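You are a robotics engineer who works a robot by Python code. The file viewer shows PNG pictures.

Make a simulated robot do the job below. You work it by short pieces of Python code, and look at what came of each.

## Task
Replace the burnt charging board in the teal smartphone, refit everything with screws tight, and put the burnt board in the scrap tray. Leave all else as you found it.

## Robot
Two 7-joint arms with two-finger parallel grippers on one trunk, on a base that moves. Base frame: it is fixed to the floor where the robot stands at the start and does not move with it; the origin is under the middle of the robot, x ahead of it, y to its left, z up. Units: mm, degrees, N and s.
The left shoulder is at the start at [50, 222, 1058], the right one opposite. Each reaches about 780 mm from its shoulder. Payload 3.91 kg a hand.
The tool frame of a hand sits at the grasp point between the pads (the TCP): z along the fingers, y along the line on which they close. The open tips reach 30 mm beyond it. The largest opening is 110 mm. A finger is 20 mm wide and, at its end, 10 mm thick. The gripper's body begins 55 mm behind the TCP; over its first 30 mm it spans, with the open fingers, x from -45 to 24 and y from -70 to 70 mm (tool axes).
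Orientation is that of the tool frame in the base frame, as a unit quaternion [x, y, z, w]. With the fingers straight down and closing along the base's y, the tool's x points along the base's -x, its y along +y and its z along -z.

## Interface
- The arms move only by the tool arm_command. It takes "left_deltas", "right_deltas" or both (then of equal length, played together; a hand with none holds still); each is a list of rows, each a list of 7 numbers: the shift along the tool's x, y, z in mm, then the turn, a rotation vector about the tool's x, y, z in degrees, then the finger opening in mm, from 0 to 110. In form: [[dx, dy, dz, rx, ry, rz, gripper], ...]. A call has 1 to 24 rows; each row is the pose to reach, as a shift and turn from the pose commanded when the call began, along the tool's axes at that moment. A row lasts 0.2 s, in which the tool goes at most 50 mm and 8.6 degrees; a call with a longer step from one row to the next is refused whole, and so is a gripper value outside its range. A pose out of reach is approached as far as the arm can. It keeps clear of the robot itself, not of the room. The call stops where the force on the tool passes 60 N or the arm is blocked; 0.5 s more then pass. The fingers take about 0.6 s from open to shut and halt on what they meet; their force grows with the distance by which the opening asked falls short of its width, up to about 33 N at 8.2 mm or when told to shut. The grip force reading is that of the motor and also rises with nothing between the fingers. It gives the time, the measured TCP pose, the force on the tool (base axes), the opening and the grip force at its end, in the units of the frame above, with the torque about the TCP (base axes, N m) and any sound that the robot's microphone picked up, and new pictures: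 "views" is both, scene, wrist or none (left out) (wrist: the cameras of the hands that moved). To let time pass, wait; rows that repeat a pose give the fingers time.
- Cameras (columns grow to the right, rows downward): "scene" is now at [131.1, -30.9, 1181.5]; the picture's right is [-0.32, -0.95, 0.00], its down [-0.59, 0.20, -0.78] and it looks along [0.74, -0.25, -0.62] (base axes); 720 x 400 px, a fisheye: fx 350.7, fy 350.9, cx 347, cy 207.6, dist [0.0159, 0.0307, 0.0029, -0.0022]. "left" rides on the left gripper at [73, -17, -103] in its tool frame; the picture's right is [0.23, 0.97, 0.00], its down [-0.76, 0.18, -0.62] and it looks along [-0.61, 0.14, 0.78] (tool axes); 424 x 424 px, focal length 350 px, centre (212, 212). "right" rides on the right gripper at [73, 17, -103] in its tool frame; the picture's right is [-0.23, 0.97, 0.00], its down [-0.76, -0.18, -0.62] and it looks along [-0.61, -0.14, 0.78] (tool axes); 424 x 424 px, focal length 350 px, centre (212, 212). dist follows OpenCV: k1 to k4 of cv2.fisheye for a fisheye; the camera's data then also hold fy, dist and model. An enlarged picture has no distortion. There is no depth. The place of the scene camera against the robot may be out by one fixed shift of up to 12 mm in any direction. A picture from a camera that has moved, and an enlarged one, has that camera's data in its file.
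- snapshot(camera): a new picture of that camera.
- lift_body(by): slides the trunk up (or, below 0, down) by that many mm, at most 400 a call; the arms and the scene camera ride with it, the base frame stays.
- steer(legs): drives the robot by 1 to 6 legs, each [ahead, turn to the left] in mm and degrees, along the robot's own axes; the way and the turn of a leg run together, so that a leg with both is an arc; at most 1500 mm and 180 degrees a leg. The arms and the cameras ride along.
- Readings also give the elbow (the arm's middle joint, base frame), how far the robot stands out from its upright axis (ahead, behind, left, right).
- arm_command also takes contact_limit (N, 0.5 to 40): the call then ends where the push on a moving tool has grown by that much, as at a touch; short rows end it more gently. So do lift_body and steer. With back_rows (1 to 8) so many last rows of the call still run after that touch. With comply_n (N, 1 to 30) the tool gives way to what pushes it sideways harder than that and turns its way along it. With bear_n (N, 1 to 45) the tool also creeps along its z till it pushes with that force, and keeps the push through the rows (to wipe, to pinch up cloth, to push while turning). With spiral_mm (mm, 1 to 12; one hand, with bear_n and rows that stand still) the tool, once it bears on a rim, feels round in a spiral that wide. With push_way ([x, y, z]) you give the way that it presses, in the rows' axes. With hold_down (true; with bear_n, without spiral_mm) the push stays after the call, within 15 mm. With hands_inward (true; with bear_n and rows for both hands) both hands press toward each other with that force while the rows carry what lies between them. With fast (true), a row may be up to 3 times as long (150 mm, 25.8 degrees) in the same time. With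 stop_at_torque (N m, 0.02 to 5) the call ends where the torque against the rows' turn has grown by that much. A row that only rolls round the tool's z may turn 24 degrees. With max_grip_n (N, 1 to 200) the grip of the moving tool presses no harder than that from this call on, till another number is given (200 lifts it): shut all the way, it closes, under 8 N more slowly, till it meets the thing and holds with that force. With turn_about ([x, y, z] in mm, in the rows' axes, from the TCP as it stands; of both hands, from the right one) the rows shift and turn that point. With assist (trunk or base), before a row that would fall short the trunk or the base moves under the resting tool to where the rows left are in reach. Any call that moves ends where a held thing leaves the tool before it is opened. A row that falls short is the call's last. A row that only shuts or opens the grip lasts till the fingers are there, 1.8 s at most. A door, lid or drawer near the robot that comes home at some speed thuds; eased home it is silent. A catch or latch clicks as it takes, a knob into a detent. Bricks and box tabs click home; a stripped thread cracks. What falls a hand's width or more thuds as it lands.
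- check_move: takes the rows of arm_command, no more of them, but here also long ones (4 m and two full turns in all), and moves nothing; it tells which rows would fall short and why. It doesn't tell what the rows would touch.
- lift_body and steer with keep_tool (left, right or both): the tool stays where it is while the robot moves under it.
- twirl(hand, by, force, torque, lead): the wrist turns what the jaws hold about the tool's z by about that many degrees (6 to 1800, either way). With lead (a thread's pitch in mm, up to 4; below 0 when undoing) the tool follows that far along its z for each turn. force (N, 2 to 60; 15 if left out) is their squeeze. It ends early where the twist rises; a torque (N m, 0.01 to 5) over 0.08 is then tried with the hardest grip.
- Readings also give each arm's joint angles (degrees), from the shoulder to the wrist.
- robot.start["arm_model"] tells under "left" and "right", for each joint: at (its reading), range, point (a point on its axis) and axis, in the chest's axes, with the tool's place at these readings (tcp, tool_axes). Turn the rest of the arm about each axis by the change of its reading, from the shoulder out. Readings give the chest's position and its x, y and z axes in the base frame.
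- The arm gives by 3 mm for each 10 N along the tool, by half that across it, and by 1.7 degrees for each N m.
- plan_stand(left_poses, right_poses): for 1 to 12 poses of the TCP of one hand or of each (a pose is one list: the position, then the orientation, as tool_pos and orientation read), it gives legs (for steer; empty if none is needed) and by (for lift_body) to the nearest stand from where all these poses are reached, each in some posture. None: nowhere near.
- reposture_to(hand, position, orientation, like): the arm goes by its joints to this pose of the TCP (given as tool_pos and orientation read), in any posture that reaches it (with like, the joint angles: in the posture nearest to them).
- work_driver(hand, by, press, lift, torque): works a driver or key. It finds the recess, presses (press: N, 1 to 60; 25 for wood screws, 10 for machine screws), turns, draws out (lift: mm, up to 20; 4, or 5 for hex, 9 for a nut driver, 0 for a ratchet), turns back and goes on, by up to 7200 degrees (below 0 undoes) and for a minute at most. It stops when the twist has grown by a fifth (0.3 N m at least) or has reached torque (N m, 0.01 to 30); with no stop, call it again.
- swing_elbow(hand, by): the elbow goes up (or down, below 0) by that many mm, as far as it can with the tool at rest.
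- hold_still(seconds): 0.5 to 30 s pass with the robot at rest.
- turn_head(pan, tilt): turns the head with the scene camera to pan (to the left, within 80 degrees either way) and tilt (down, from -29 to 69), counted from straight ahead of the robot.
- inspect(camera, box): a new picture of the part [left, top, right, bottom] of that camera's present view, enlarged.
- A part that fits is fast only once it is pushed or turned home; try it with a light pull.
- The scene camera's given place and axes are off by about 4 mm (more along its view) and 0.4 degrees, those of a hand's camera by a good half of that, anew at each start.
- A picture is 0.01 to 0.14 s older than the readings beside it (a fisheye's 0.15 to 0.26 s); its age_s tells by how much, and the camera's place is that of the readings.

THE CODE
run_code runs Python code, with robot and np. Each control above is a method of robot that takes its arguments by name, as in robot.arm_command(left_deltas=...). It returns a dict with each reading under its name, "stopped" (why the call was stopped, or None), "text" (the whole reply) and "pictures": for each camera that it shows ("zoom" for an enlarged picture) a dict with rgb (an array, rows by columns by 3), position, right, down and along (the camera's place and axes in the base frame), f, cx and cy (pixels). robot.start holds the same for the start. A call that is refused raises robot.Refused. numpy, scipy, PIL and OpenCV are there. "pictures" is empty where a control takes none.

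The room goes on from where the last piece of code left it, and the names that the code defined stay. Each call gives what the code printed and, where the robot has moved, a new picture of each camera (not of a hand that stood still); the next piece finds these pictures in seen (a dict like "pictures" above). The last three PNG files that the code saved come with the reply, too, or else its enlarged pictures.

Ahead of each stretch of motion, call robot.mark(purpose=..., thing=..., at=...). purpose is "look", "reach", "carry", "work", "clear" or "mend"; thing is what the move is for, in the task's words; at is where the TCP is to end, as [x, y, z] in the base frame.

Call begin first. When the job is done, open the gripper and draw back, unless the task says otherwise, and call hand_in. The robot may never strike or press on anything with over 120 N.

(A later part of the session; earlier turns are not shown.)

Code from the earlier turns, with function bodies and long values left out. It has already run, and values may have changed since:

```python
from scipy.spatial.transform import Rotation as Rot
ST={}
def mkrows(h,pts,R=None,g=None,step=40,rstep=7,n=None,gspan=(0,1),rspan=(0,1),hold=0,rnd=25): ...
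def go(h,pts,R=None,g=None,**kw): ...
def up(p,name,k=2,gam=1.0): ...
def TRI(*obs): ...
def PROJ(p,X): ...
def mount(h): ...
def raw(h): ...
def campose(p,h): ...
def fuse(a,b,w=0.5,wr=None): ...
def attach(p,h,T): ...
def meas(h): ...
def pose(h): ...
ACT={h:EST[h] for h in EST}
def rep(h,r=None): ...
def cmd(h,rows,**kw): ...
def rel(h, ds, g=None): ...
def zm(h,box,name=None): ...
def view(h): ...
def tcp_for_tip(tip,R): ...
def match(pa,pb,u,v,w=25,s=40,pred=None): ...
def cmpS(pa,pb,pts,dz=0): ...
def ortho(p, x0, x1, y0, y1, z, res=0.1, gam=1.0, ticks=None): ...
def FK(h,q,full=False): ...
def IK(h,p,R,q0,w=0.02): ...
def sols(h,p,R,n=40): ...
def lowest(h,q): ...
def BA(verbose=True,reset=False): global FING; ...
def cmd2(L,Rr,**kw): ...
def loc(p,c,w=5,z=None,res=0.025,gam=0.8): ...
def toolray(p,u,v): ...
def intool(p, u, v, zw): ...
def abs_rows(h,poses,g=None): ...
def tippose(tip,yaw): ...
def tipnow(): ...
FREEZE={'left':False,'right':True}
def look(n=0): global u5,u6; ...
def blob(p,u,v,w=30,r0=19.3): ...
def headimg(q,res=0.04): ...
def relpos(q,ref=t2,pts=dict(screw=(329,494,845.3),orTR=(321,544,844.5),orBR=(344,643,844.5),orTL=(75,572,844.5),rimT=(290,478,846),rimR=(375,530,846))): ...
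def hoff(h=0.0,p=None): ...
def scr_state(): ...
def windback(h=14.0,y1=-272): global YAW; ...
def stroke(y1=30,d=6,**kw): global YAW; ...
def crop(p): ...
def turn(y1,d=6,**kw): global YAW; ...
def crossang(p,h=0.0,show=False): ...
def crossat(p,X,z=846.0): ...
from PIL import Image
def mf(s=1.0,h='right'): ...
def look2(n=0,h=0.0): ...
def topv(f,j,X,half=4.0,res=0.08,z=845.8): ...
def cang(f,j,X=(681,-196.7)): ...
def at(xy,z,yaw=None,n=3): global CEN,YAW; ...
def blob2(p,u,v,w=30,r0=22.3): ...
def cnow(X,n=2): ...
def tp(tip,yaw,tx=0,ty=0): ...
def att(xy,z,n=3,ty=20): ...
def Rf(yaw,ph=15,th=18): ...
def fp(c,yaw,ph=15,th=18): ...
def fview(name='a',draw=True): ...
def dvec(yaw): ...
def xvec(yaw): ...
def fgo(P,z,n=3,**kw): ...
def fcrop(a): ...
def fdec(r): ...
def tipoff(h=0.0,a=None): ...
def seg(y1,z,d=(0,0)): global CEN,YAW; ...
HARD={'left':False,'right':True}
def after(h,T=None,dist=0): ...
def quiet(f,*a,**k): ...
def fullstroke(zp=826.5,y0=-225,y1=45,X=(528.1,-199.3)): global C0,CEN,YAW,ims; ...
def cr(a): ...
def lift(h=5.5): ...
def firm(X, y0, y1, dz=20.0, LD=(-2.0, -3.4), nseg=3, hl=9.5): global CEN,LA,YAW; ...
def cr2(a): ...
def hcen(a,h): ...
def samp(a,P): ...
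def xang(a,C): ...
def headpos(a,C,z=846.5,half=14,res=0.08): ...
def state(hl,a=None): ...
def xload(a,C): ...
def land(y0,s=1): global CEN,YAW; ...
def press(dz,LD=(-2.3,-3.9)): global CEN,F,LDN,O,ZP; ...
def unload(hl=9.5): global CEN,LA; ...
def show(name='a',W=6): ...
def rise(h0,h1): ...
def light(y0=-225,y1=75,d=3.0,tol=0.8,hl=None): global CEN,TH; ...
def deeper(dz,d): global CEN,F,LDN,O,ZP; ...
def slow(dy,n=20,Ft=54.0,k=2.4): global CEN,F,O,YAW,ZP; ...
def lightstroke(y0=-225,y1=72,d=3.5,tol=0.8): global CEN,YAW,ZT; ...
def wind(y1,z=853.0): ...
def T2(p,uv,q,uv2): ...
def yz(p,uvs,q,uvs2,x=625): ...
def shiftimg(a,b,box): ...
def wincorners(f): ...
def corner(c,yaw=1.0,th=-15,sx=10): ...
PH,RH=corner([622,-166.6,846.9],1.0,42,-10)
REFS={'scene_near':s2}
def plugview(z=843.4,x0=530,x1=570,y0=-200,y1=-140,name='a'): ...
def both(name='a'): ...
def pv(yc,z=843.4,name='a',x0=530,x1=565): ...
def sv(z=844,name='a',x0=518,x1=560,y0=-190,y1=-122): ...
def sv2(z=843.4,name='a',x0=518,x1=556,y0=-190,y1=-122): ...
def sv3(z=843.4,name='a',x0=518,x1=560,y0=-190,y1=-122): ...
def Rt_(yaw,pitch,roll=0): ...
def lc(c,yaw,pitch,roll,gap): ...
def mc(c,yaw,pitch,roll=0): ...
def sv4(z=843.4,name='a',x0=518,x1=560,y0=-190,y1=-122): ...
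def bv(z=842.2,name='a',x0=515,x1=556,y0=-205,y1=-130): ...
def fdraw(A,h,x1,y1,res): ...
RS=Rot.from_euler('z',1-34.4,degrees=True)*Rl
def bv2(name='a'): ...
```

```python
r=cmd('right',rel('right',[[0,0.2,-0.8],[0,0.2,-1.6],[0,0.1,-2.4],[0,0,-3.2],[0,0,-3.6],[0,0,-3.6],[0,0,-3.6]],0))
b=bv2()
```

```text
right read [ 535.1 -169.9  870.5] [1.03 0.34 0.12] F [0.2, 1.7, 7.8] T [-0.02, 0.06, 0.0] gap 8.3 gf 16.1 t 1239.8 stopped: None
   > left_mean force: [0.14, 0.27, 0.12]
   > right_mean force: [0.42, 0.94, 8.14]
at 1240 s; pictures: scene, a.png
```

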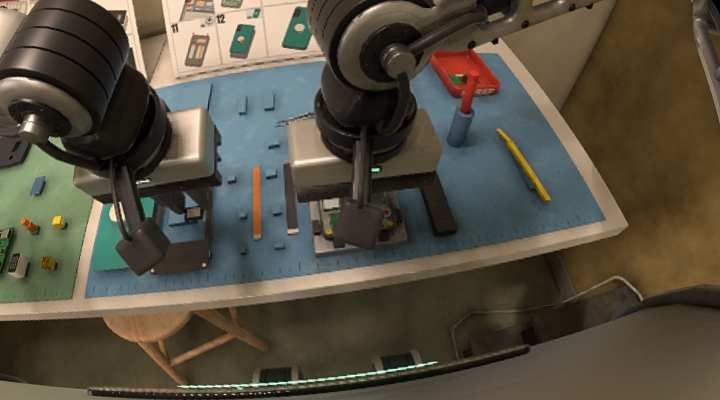

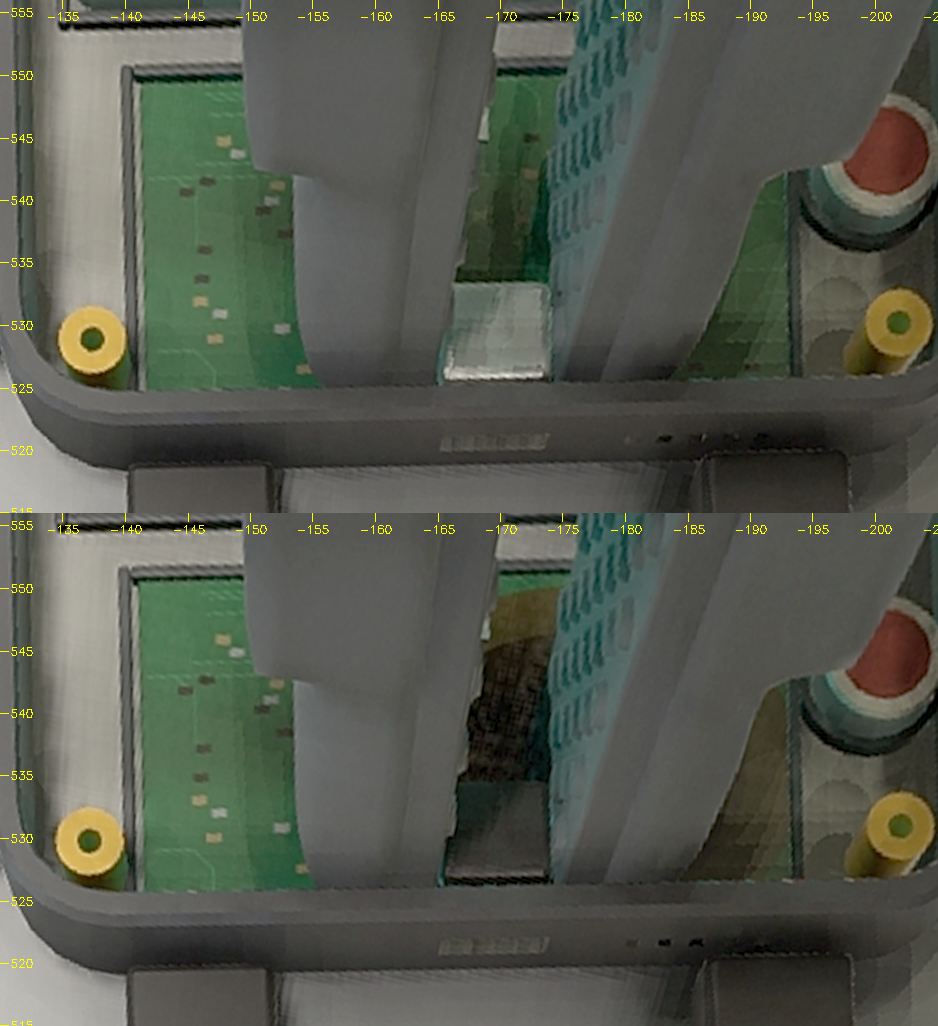

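```python
r=cmd('right',rel('right',[[0.1,0.1,-1.2],[0.2,0.1,-2.4],[0.3,0.1,-3.6],[0.3,0.1,-4.6],[0.3,0.1,-4.6],[0.3,0.1,-4.6],[0.3,0.1,-4.6]],0))
b=bv2()
```

```text
right read [ 534.6 -168.   869.9] [1.03 0.34 0.  ] F [-0.1, 0.5, 18.4] T [-0.03, 0.07, 0.03] gap 8.3 gf 16.4 t 1241.3 stopped: None
   > left_mean force: [0.04, -0.03, 0.02]
   > right_mean force: [-0.3, -0.37, 18.44]
at 1241 s; pictures: scene, a.png
```

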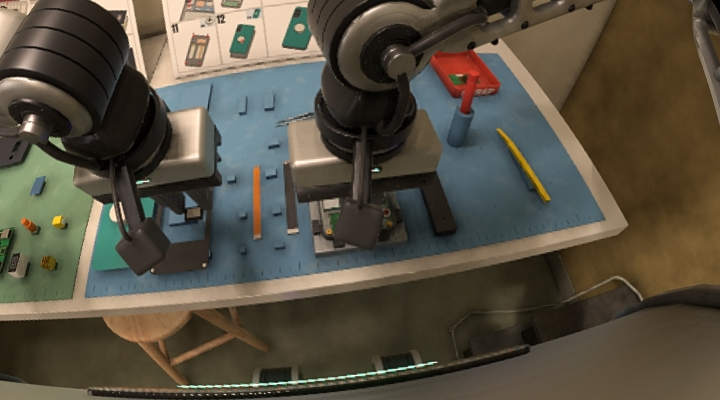

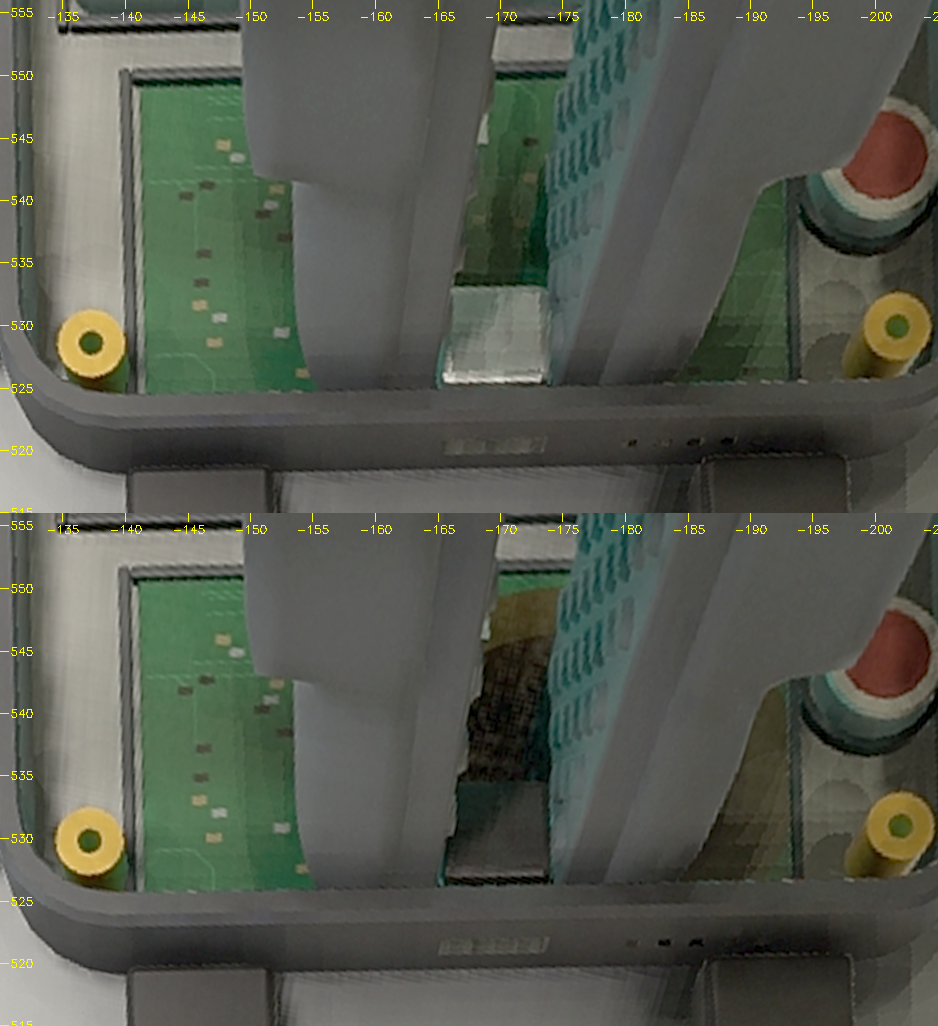

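```python
r=cmd('right',rel('right',[[-0.1,-0.1,3],[-0.2,-0.2,6],[-0.3,-0.2,7.8],[-0.3,-0.2,8.8],[-0.3,-0.2,8.8],[-0.3,-0.2,8.8],[-0.3,-0.2,8.8]],0))
b=bv2()
```

```text
right read [ 533.8 -168.7  870.7] [0.92 0.46 0.23] F [0.1, 2.3, -0.5] T [0.13, 0.01, 0.01] gap 8.3 gf 16.4 t 1242.8 stopped: None
   > left_mean force: [-0.19, -0.2, 0.11]
   > right_mean force: [0.16, 2.66, -0.95]
at 1243 s; pictures: scene, a.png
```

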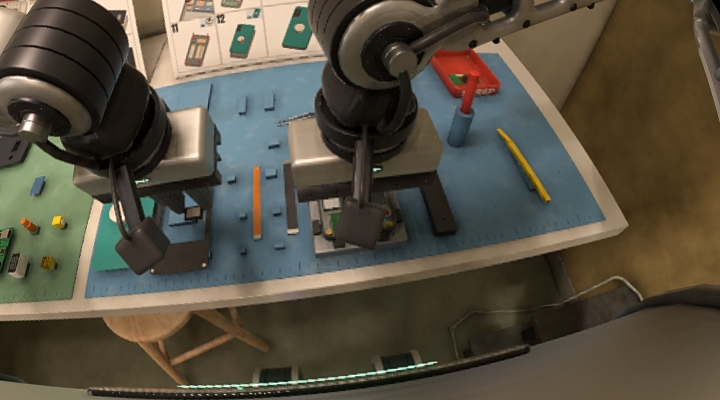

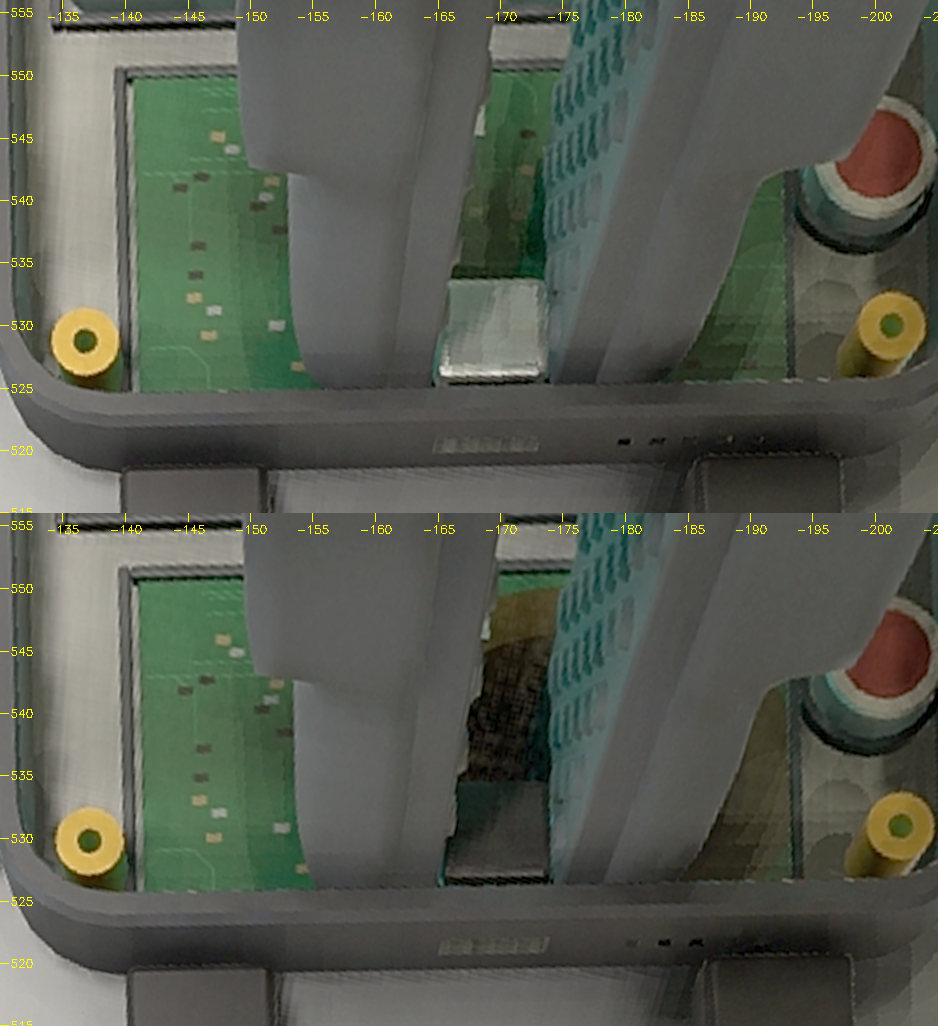

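```python
r=cmd('right',rel('right',[[0,0.7,0.1],[0,1.3,0.5],[0,1.3,0.6],[0,1.3,0.6],[0,1.3,0.6]],0))
b=bv2()
```

```text
right read [ 534.3 -168.8  872.1] [1.03 0.11 0.12] F [-0.2, -1.3, 0.2] T [-0.03, 0.01, 0.0] gap 8.3 gf 15.9 t 1244.1 stopped: None
   > left_mean force: [-0.04, -0.28, -0.1]
   > right_mean force: [0.07, 0.06, 0.17]
at 1244 s; pictures: scene, a.png
```

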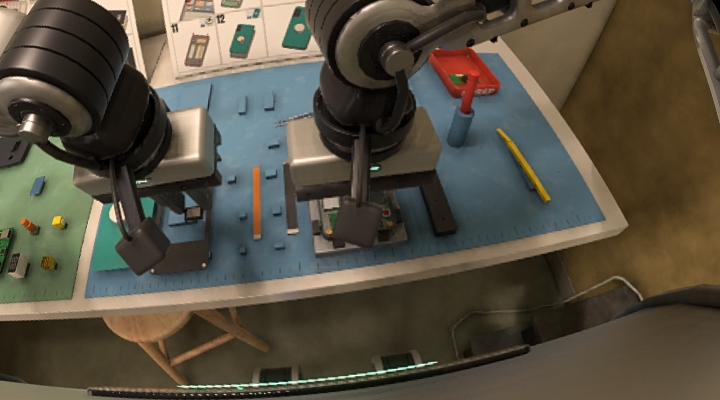

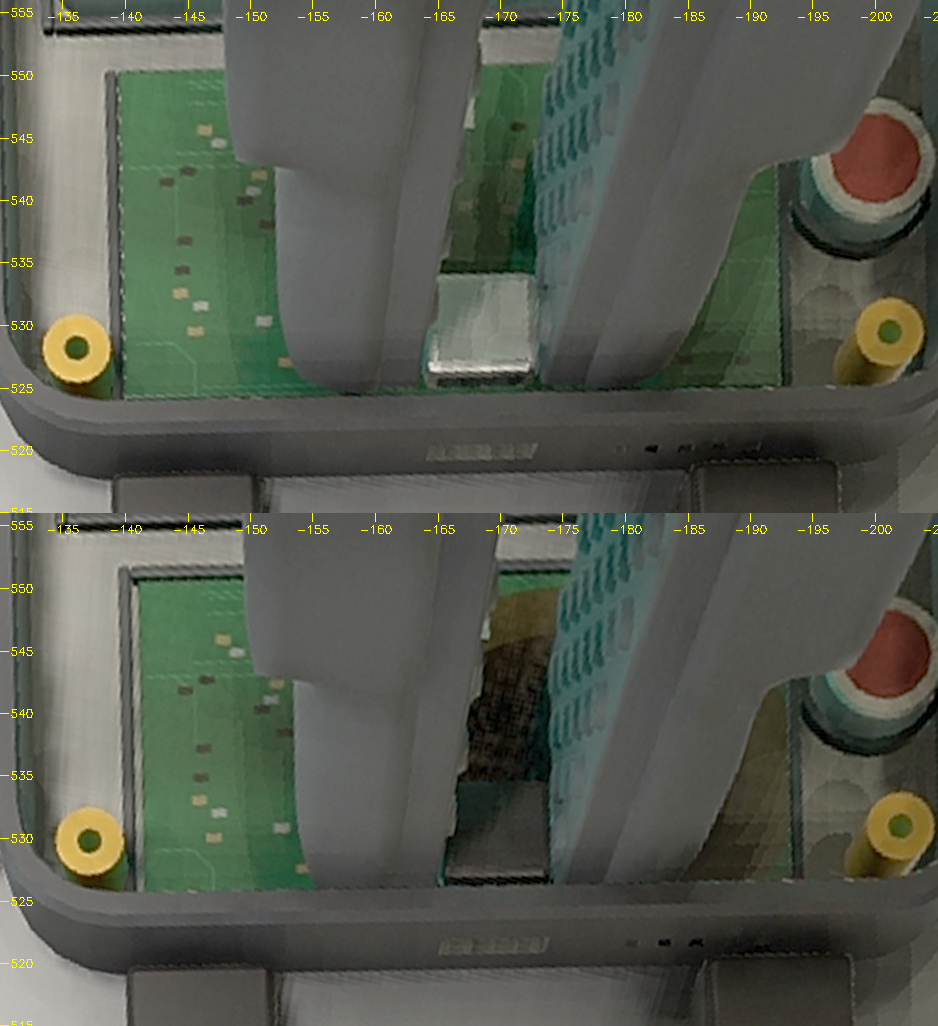

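```python
r=cmd('right',rel('right',[[-0.2,-0.5,-0.4],[-0.3,-0.6,-1.0],[-0.3,-0.6,-1.7],[-0.3,-0.6,-2.4],[-0.3,-0.6,-3.0],[-0.3,-0.6,-3.0],[-0.3,-0.6,-3.0]],0))
b=bv2()
```

```text
right read [ 534.4 -169.1  872.3] [1.03 0.11 0.12] F [-0.8, -1.3, 8.0] T [-0.05, -0.01, 0.0] gap 8.3 gf 16.2 t 1245.6 stopped: None
   > left_mean force: [-0.15, -0.33, -0.14]
   > right_mean force: [-0.7, -1.03, 8.44]
at 1246 s; pictures: scene, a.png
```

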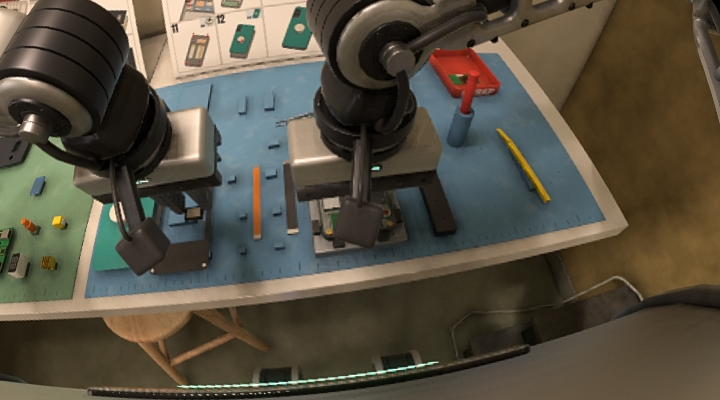

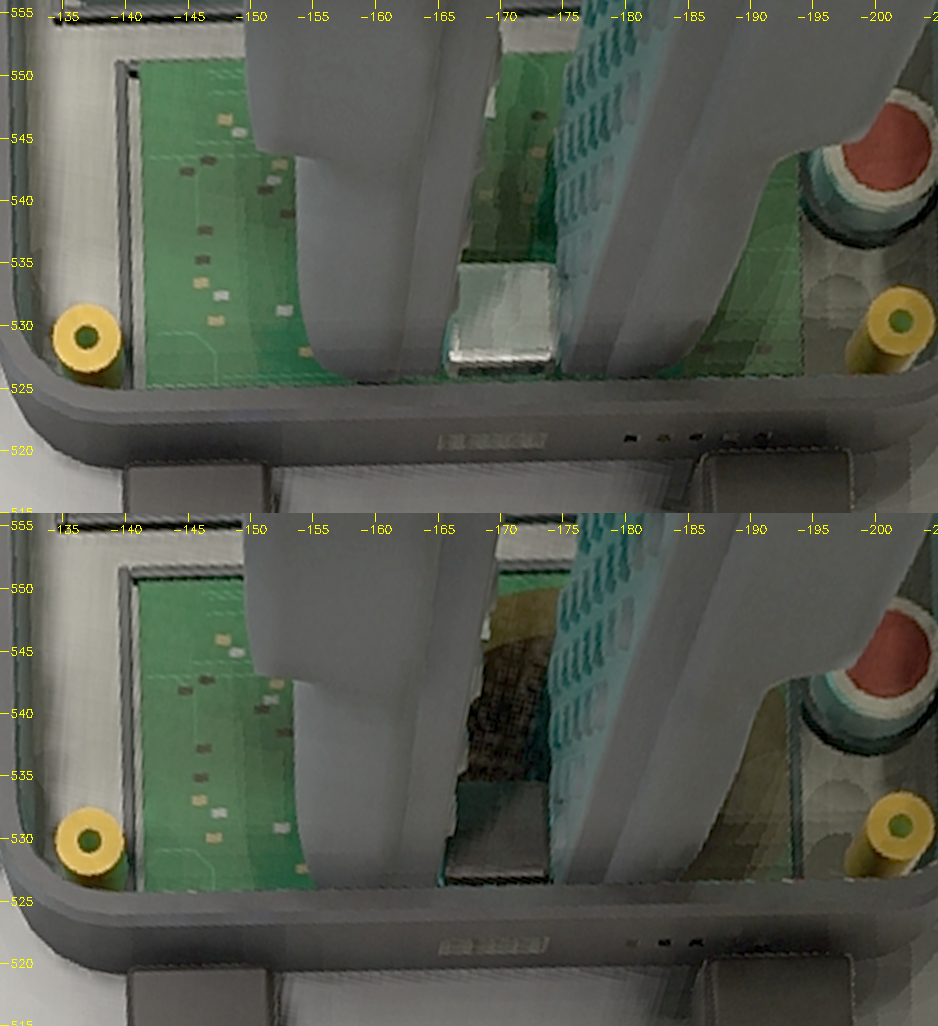

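```python
r=cmd('right',rel('right',[[0,0,1.6],[0,0.2,2.4],[0,0.5,2.4],[0,0.7,2.2],[0,0.6,1.6],[0,0.5,0.8],[0,0.5,0.8],[0,0.5,0.8]],0))
b=bv2()
```

```text
right read [ 534.4 -168.2  870.4] [1.03 0.23 0.12] F [0.1, 0.0, 1.2] T [0.02, -0.01, -0.05] gap 8.3 gf 15.4 t 1247.3 stopped: None
   > left_mean force: [0.01, 0.22, -0.09]
   > right_mean force: [0.07, -0.08, 0.77]
at 1247 s; pictures: scene, a.png
```

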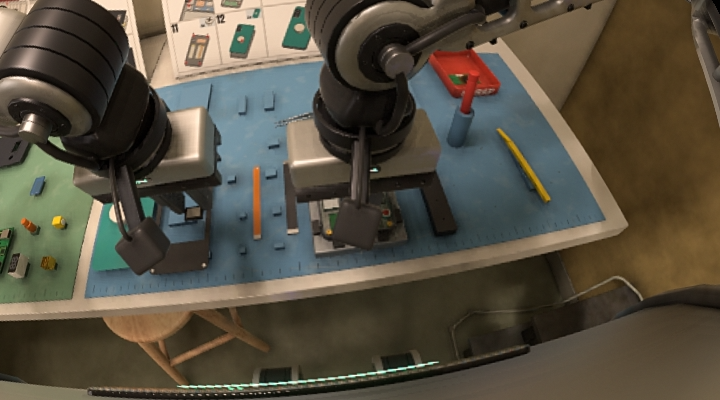

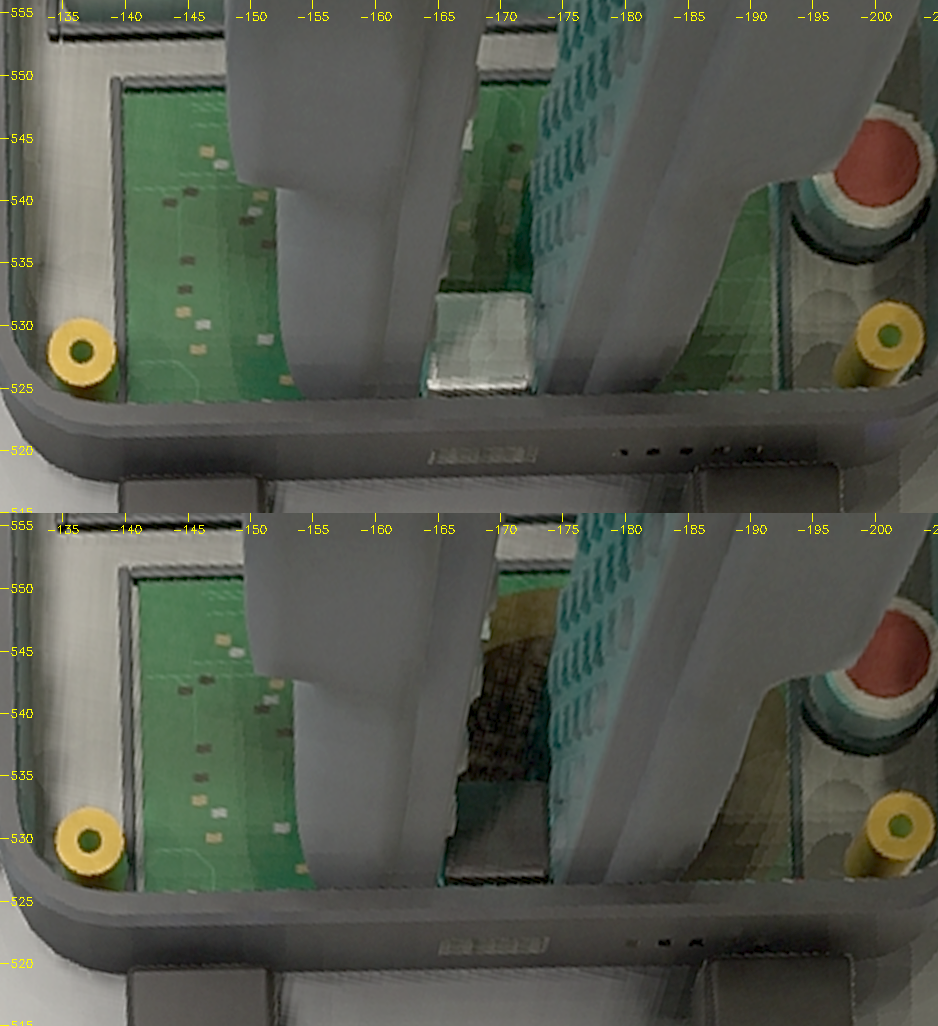

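```python
robot.mark(purpose='carry',thing='speaker',at=[537.6,-152.5,872.5])
r=cmd('right',rel('right',[[0,-0.3,-0.2],[0,-0.4,-0.3],[0,-0.4,-0.2],[0,-0.4,0],[0,-0.4,0.6],[0,-0.4,2.5]],[0,0,13,13,13,13]))
FREEZE['right']=False;HARD['right']=False
pr,Rr_=pose('right');pl,Rl=pose('left')
RH2=Rot.from_euler('x',-0.8,degrees=True)*RH;PH2=np.array([622,-166.8,846.9])-RH2.apply([-10,0,30])
Rr=mkrows('right',[pr+[3,0,30],[625,-167,902],PH2+[1,0,4]],RH2,66,n=12,rnd=20,rspan=(0.2,0.9),gspan=(0.25,0.8),hold=1)
ps=np.array([535.4,-152.5,849.5])-RS.apply([10,0,30])
L=[[0,0,0,0,0,0,0.]]*7+mkrows('left',[[540,-135,893],ps],RS,0,n=11,rnd=15,hold=1)
Rr=Rr+[Rr[-1]]*(len(L)-len(Rr))
t=robot.check_move(left_deltas=L,right_deltas=Rr)['text'];print(t)
if 'every row' in t:
    r=cmd2(L,Rr)
    a=zm('left',[135,50,305,170]);p,R=ACT['left'];zc=(p+R.apply([10,0,30]))[2];print(zc)
    Image.fromarray(np.vstack([fdraw(ortho(a,518,552,-190,-122,z,0.08,0.6,5),'left',552,-122,0.08) for z in (844.2,zc+2.6)])).save('a.png')
    b=zm('scene',[320,195,395,240],'b')
```

```text
right read [ 535.1 -168.5  872. ] [ 0.92  0.12 -0.23] F [1.0, -0.3, -0.5] T [0.01, -0.04, 0.01] gap 13.0 gf 0.0 t 1248.8 stopped: None
every row is in reach
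left read [ 538.2 -152.9  879.9] [  1.07   0.71 -14.36] F [1.2, 0.2, 0.6] T [-0.02, -0.02, 0.01] gap 20.1 gf 15.6 t 1252.7 stopped: None
   meas-cmd [ 0.7  -0.52 -0.47] est [ 537.9  -152.91  880.86] [  1.03   0.71 -14.38]
right read [ 636.1 -167.6  879.1] [ 0.55 -0.82 41.73] F [-0.6, 0.2, 0.4] T [0.0, 0.04, -0.02] gap 66.3 gf 0.1 t 1252.7 stopped: None
   meas-cmd [ 0.75 -0.28 -0.71] est [ 636.03 -166.71  879.51] [ 0.5  -0.73 41.87]
849.3126903439631
at 1253 s; pictures: scene, right, left, a.png, b.png
```

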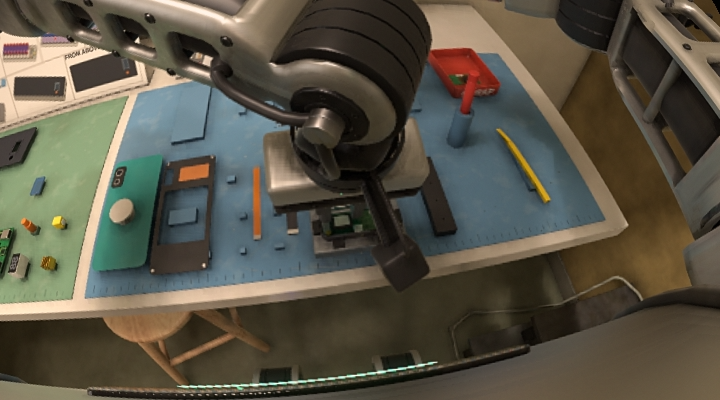

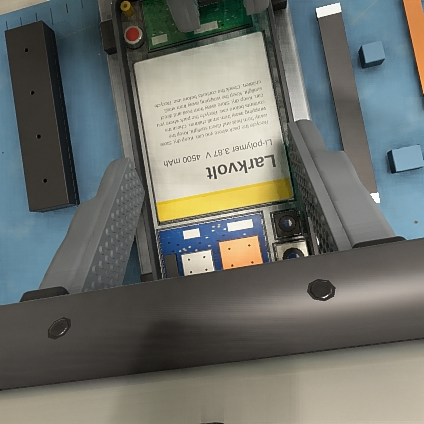

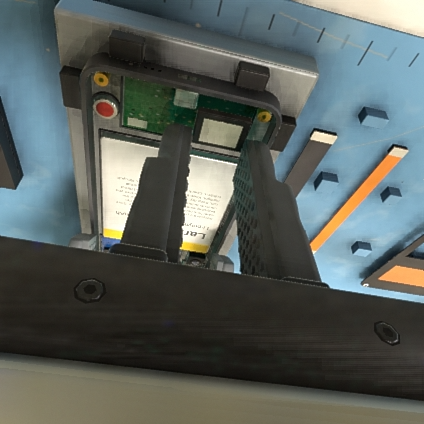

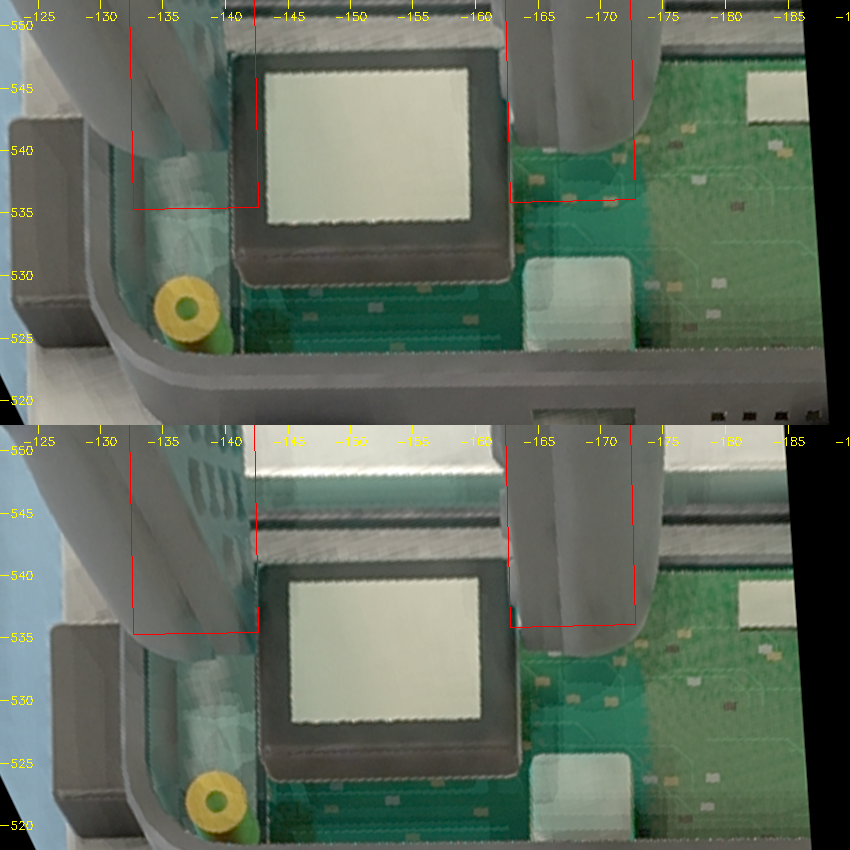

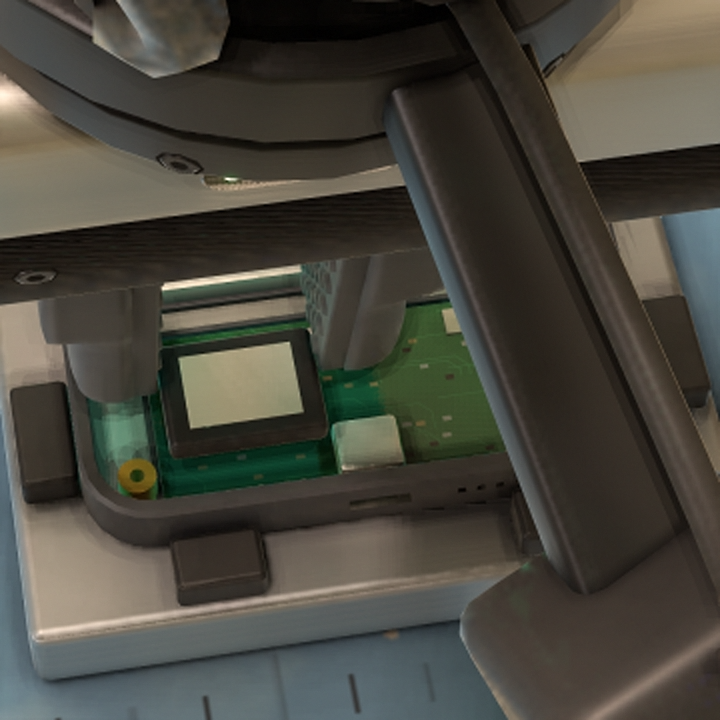

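```python
FREEZE['left']=True;HARD['left']=True
r=cmd('left',rel('left',[[-0.4,0.0,-1.2],[-0.5,0.0,-2.4],[-0.5,0.1,-3.4],[-0.5,0.3,-4.4],[-0.5,0.4,-5.3],[-0.5,0.4,-6.1],[-0.5,0.4,-6.9],[-0.5,0.4,-7.7],[-0.5,0.4,-8.5],[-0.5,0.4,-9.3]],0),contact_limit=3.0)
p,R=pose('left');print(p+R.apply([10,0,30]))
def spv(name='a'):
    a=zm('left',[135,60,305,170]);b=zm('scene',[320,195,385,240])
    Image.fromarray(np.vstack([ortho(a,518,550,-185,-125,843.8,0.07,0.6,5),ortho(b,518,550,-185,-125,843.8,0.07,0.55,5)])).save(name+'.png');return a,b
a,b=spv()
```

```text
left read [ 536.3 -152.5  873.7] [  0.95   0.7  -14.36] F [-0.5, 0.7, 2.0] T [0.11, -0.02, -0.04] gap 20.0 gf 15.1 t 1255.0 stopped: None
   > heard: snap
[ 535.16 -152.32  840.01]
at 1255 s; pictures: scene, left, a.png
```

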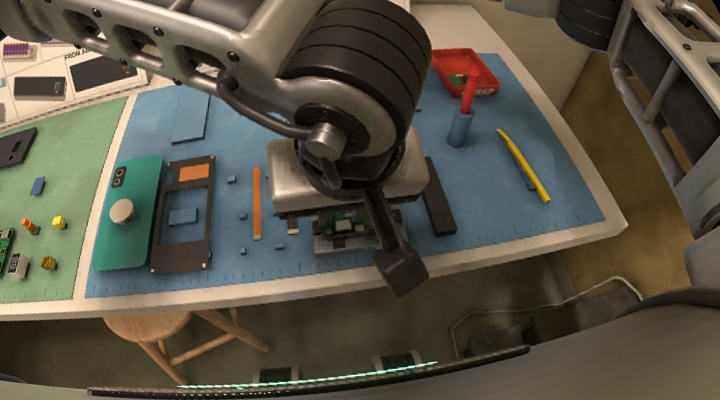

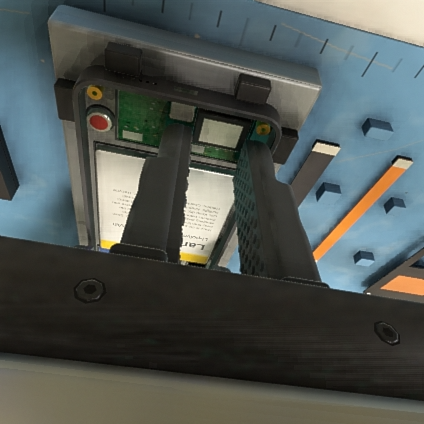

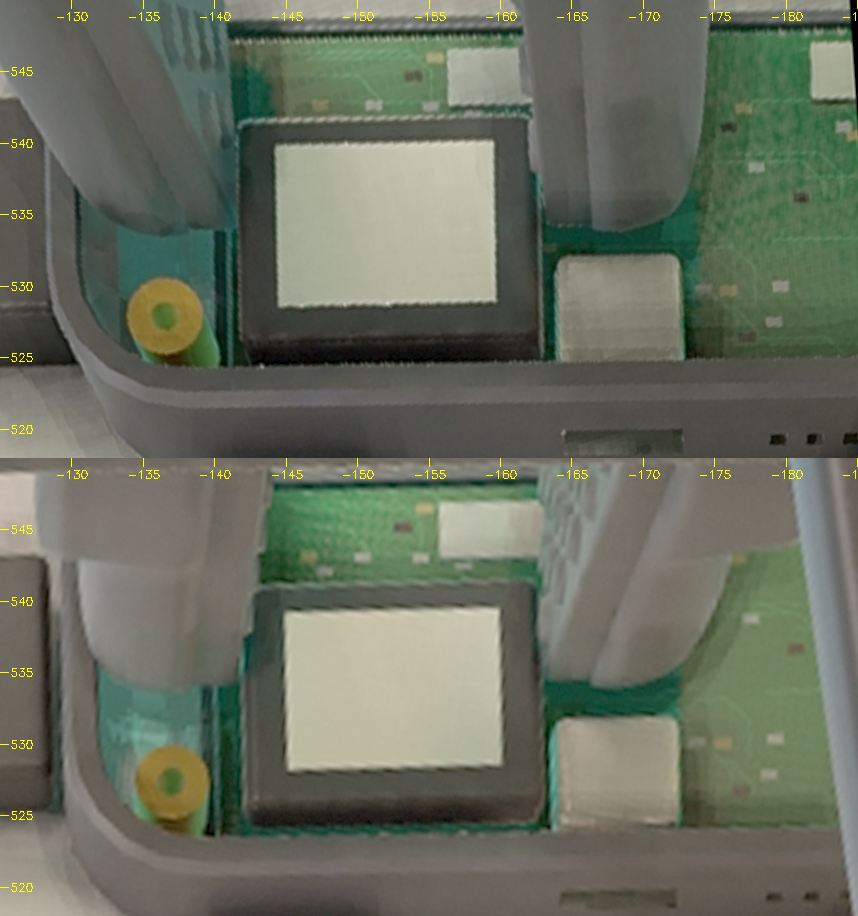

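```python
robot.mark(purpose='work',thing='speaker',at=[537.4,-152.5,872])
r=cmd('left',rel('left',[[0,0.2,-0.8],[0,0.3,-1.4],[0,0.3,-1.4],[0,0.3,-1.4]],0))
a0,b0=spv('b')
r=cmd('left',rel('left',[[0,0,1.2],[0,0,2.4],[0,0,3.4],[0,0,3.4],[0,0,3.4],[0,0,3.4]],0))
a,b=spv()
```

```text
left read [ 536.2 -152.4  873.4] [  1.02   1.05 -14.35] F [-0.4, 0.0, 5.4] T [0.13, 0.0, -0.05] gap 20.0 gf 14.6 t 1255.9 stopped: None
   > left_mean force: [-0.38, 0.91, 5.11]
   > right_mean force: [-0.46, 0.26, 0.01]
left read [ 536.5 -152.3  873.4] [  1.05   0.82 -14.13] F [0.2, -0.2, -0.9] T [0.01, 0.06, -0.02] gap 20.0 gf 14.6 t 1257.2 stopped: None
   > left_mean force: [0.11, 0.06, -1.16]
   > right_mean force: [-0.37, -0.1, -0.33]
at 1257 s; pictures: scene, b.png, a.png
```

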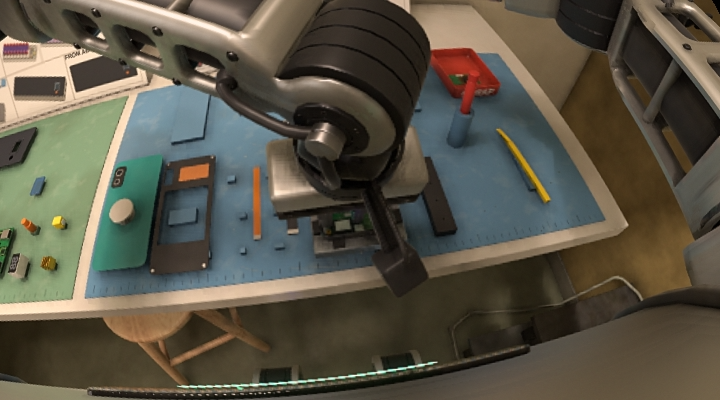

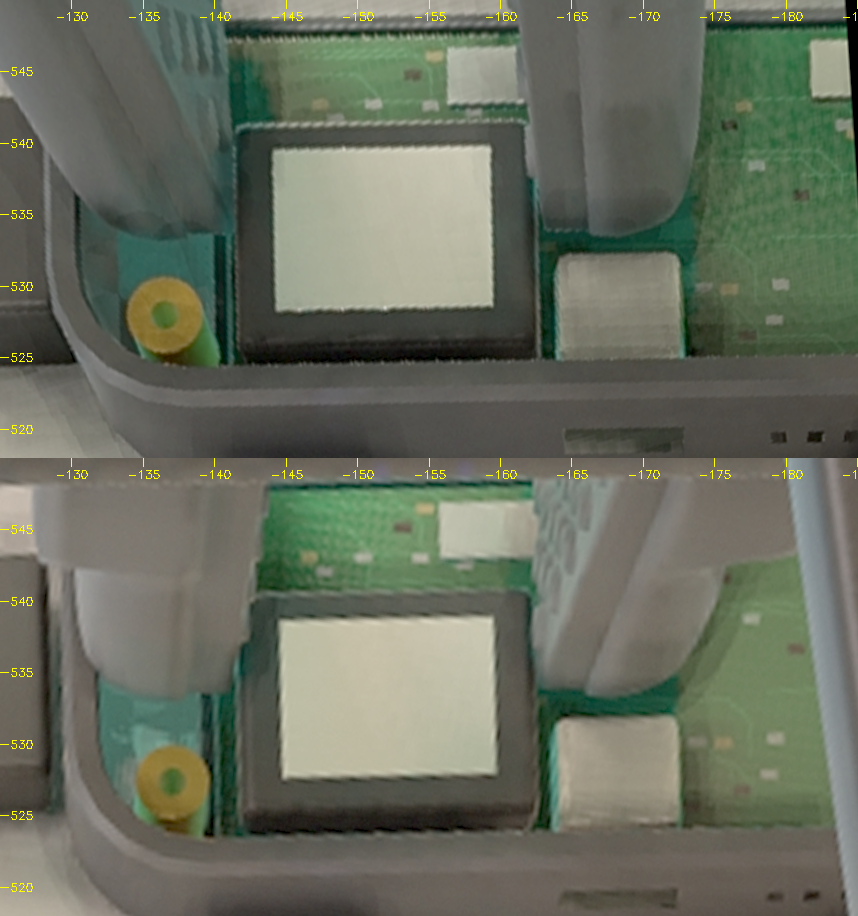

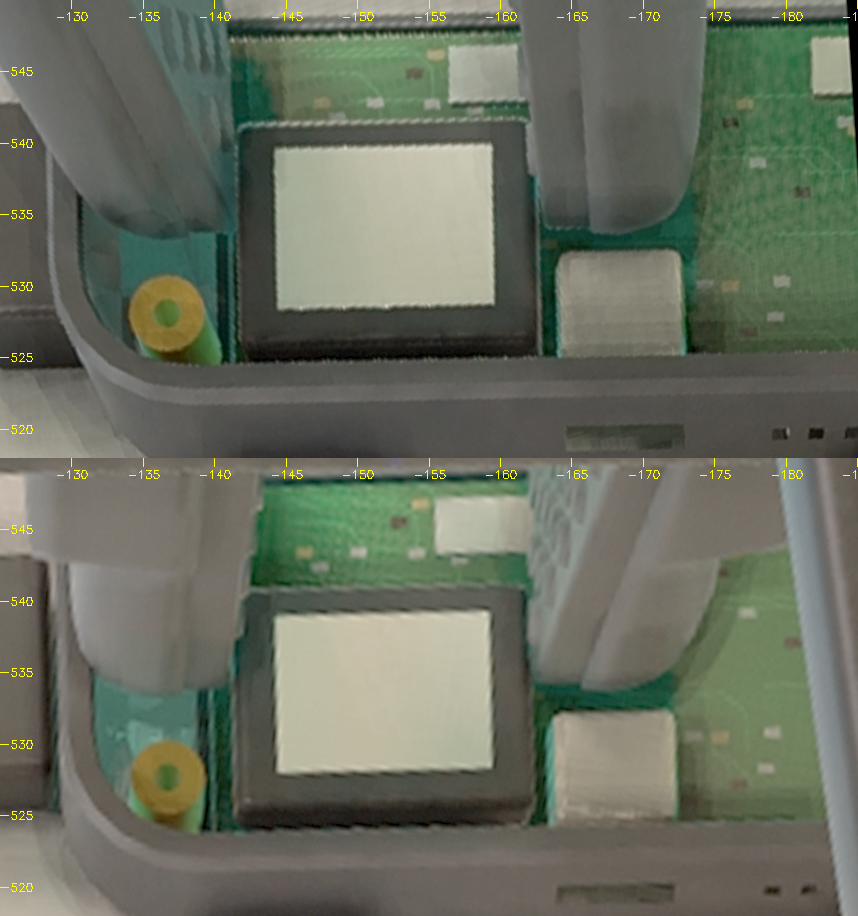

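```python
robot.mark(purpose='clear',thing='speaker',at=[537.4,-153.5,885])
r=cmd('left',rel('left',[[0,0,-0.6],[0,0,-1.1],[0,-0.2,-1.1],[0,-0.9,-1.1],[0,-1.2,-1.0],[0,-1.2,0.5],[0,-1.2,4]],[0,0,22.5,22.5,22.5,22.5,22.5]))
robot.mark(purpose='reach',thing='wide flex cable',at=[544,-98.2,855])
FREEZE['left']=False;HARD['left']=False
p,R=pose('left');pt,Rt=corner([542,-98.4,828.5],1.0,-15)
r=go('left',[p+[0,0,14],[pt[0],pt[1],p[2]+12],pt],Rt,17,n=11,rnd=12,hold=1,gspan=(0.25,0.6))
a=zm('left',[150,70,290,180]);Image.fromarray(fdraw(ortho(a,530,565,-122,-76,824.2,0.06,0.6,5),'left',565,-76,0.06)).save('a.png')
b=zm('scene',[320,195,395,240],'b')
```

```text
left read [ 536.5 -152.5  876.3] [  1.08   0.6  -14.13] F [-0.3, -0.1, -1.1] T [0.01, 0.13, -0.09] gap 22.7 gf 0.0 t 1258.9 stopped: None
left read [ 539.1 -124.7  890. ] [  0.69  -6.04 -15.23] F [-2.2, -4.7, 0.3] T [-0.17, -0.02, 0.04] gap 19.4 gf 9.9 t 1261.4 stopped: stopped in row 9 (left hand): the force on the tool passed its limit at 62 N (the readings are from after the stop); the commanded pose is now the measured one
   > heard: pop
   > stops so far: 1, the hardest at 62 N
   > stopped in row 9 (left hand): the force on the tool passed its limit at 62 N (the readings are from after the stop); the commanded pose is now the measured one
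   est [ 540.06 -124.39  891.43]
at 1262 s; hardest force stop 62 N; pictures: scene, left, a.png, b.png
```

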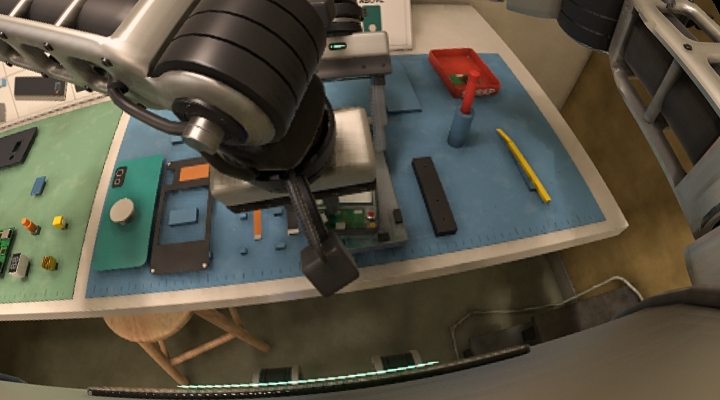

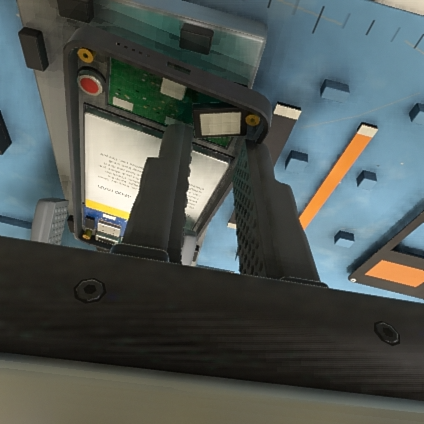

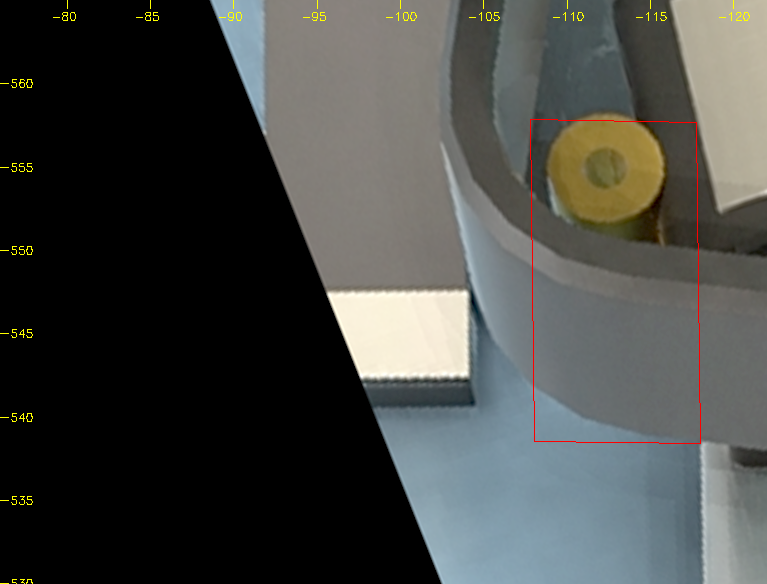

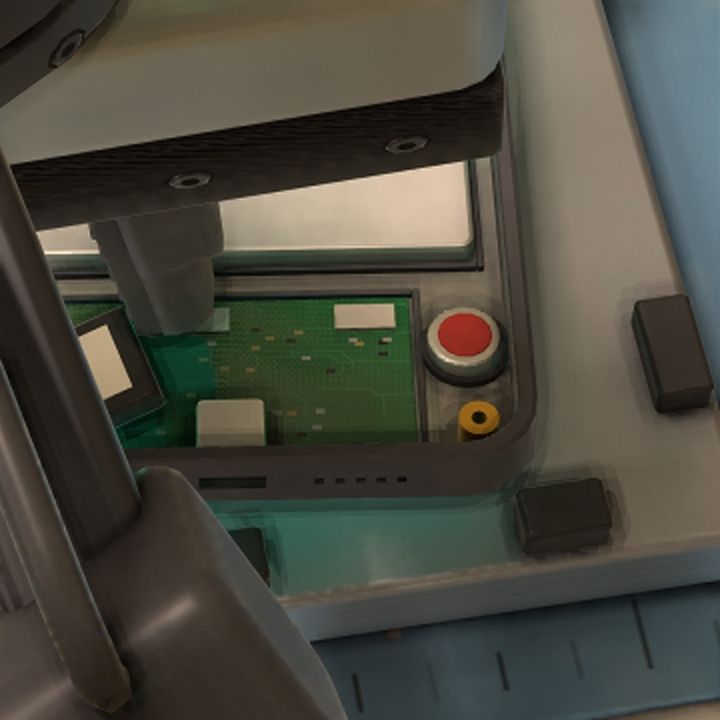

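```python
a=view('left');up(a,'a',2.4,0.6)
b=view('right');up(b,'b',2.4,0.7)
c=zm('scene',[270,130,420,270],'c')
for h in('left','right'): print(h,ST[h+'_tool_pos'],ST[h+'_ft_force'],ST[h+'_torque'],ST[h+'_finger_gap'],ST[h+'_gripper_force'])
```

```text
left [539.1, -124.7, 890.0] [-2.2, -4.7, 0.3] [-0.17, -0.02, 0.04] 19.4 9.9
right [636.1, -168.0, 879.3] [0.4, 0.4, 0.3] [0.02, -0.01, 0.0] 66.3 0.0
at 1262 s; pictures: a.png, b.png, c.png
```

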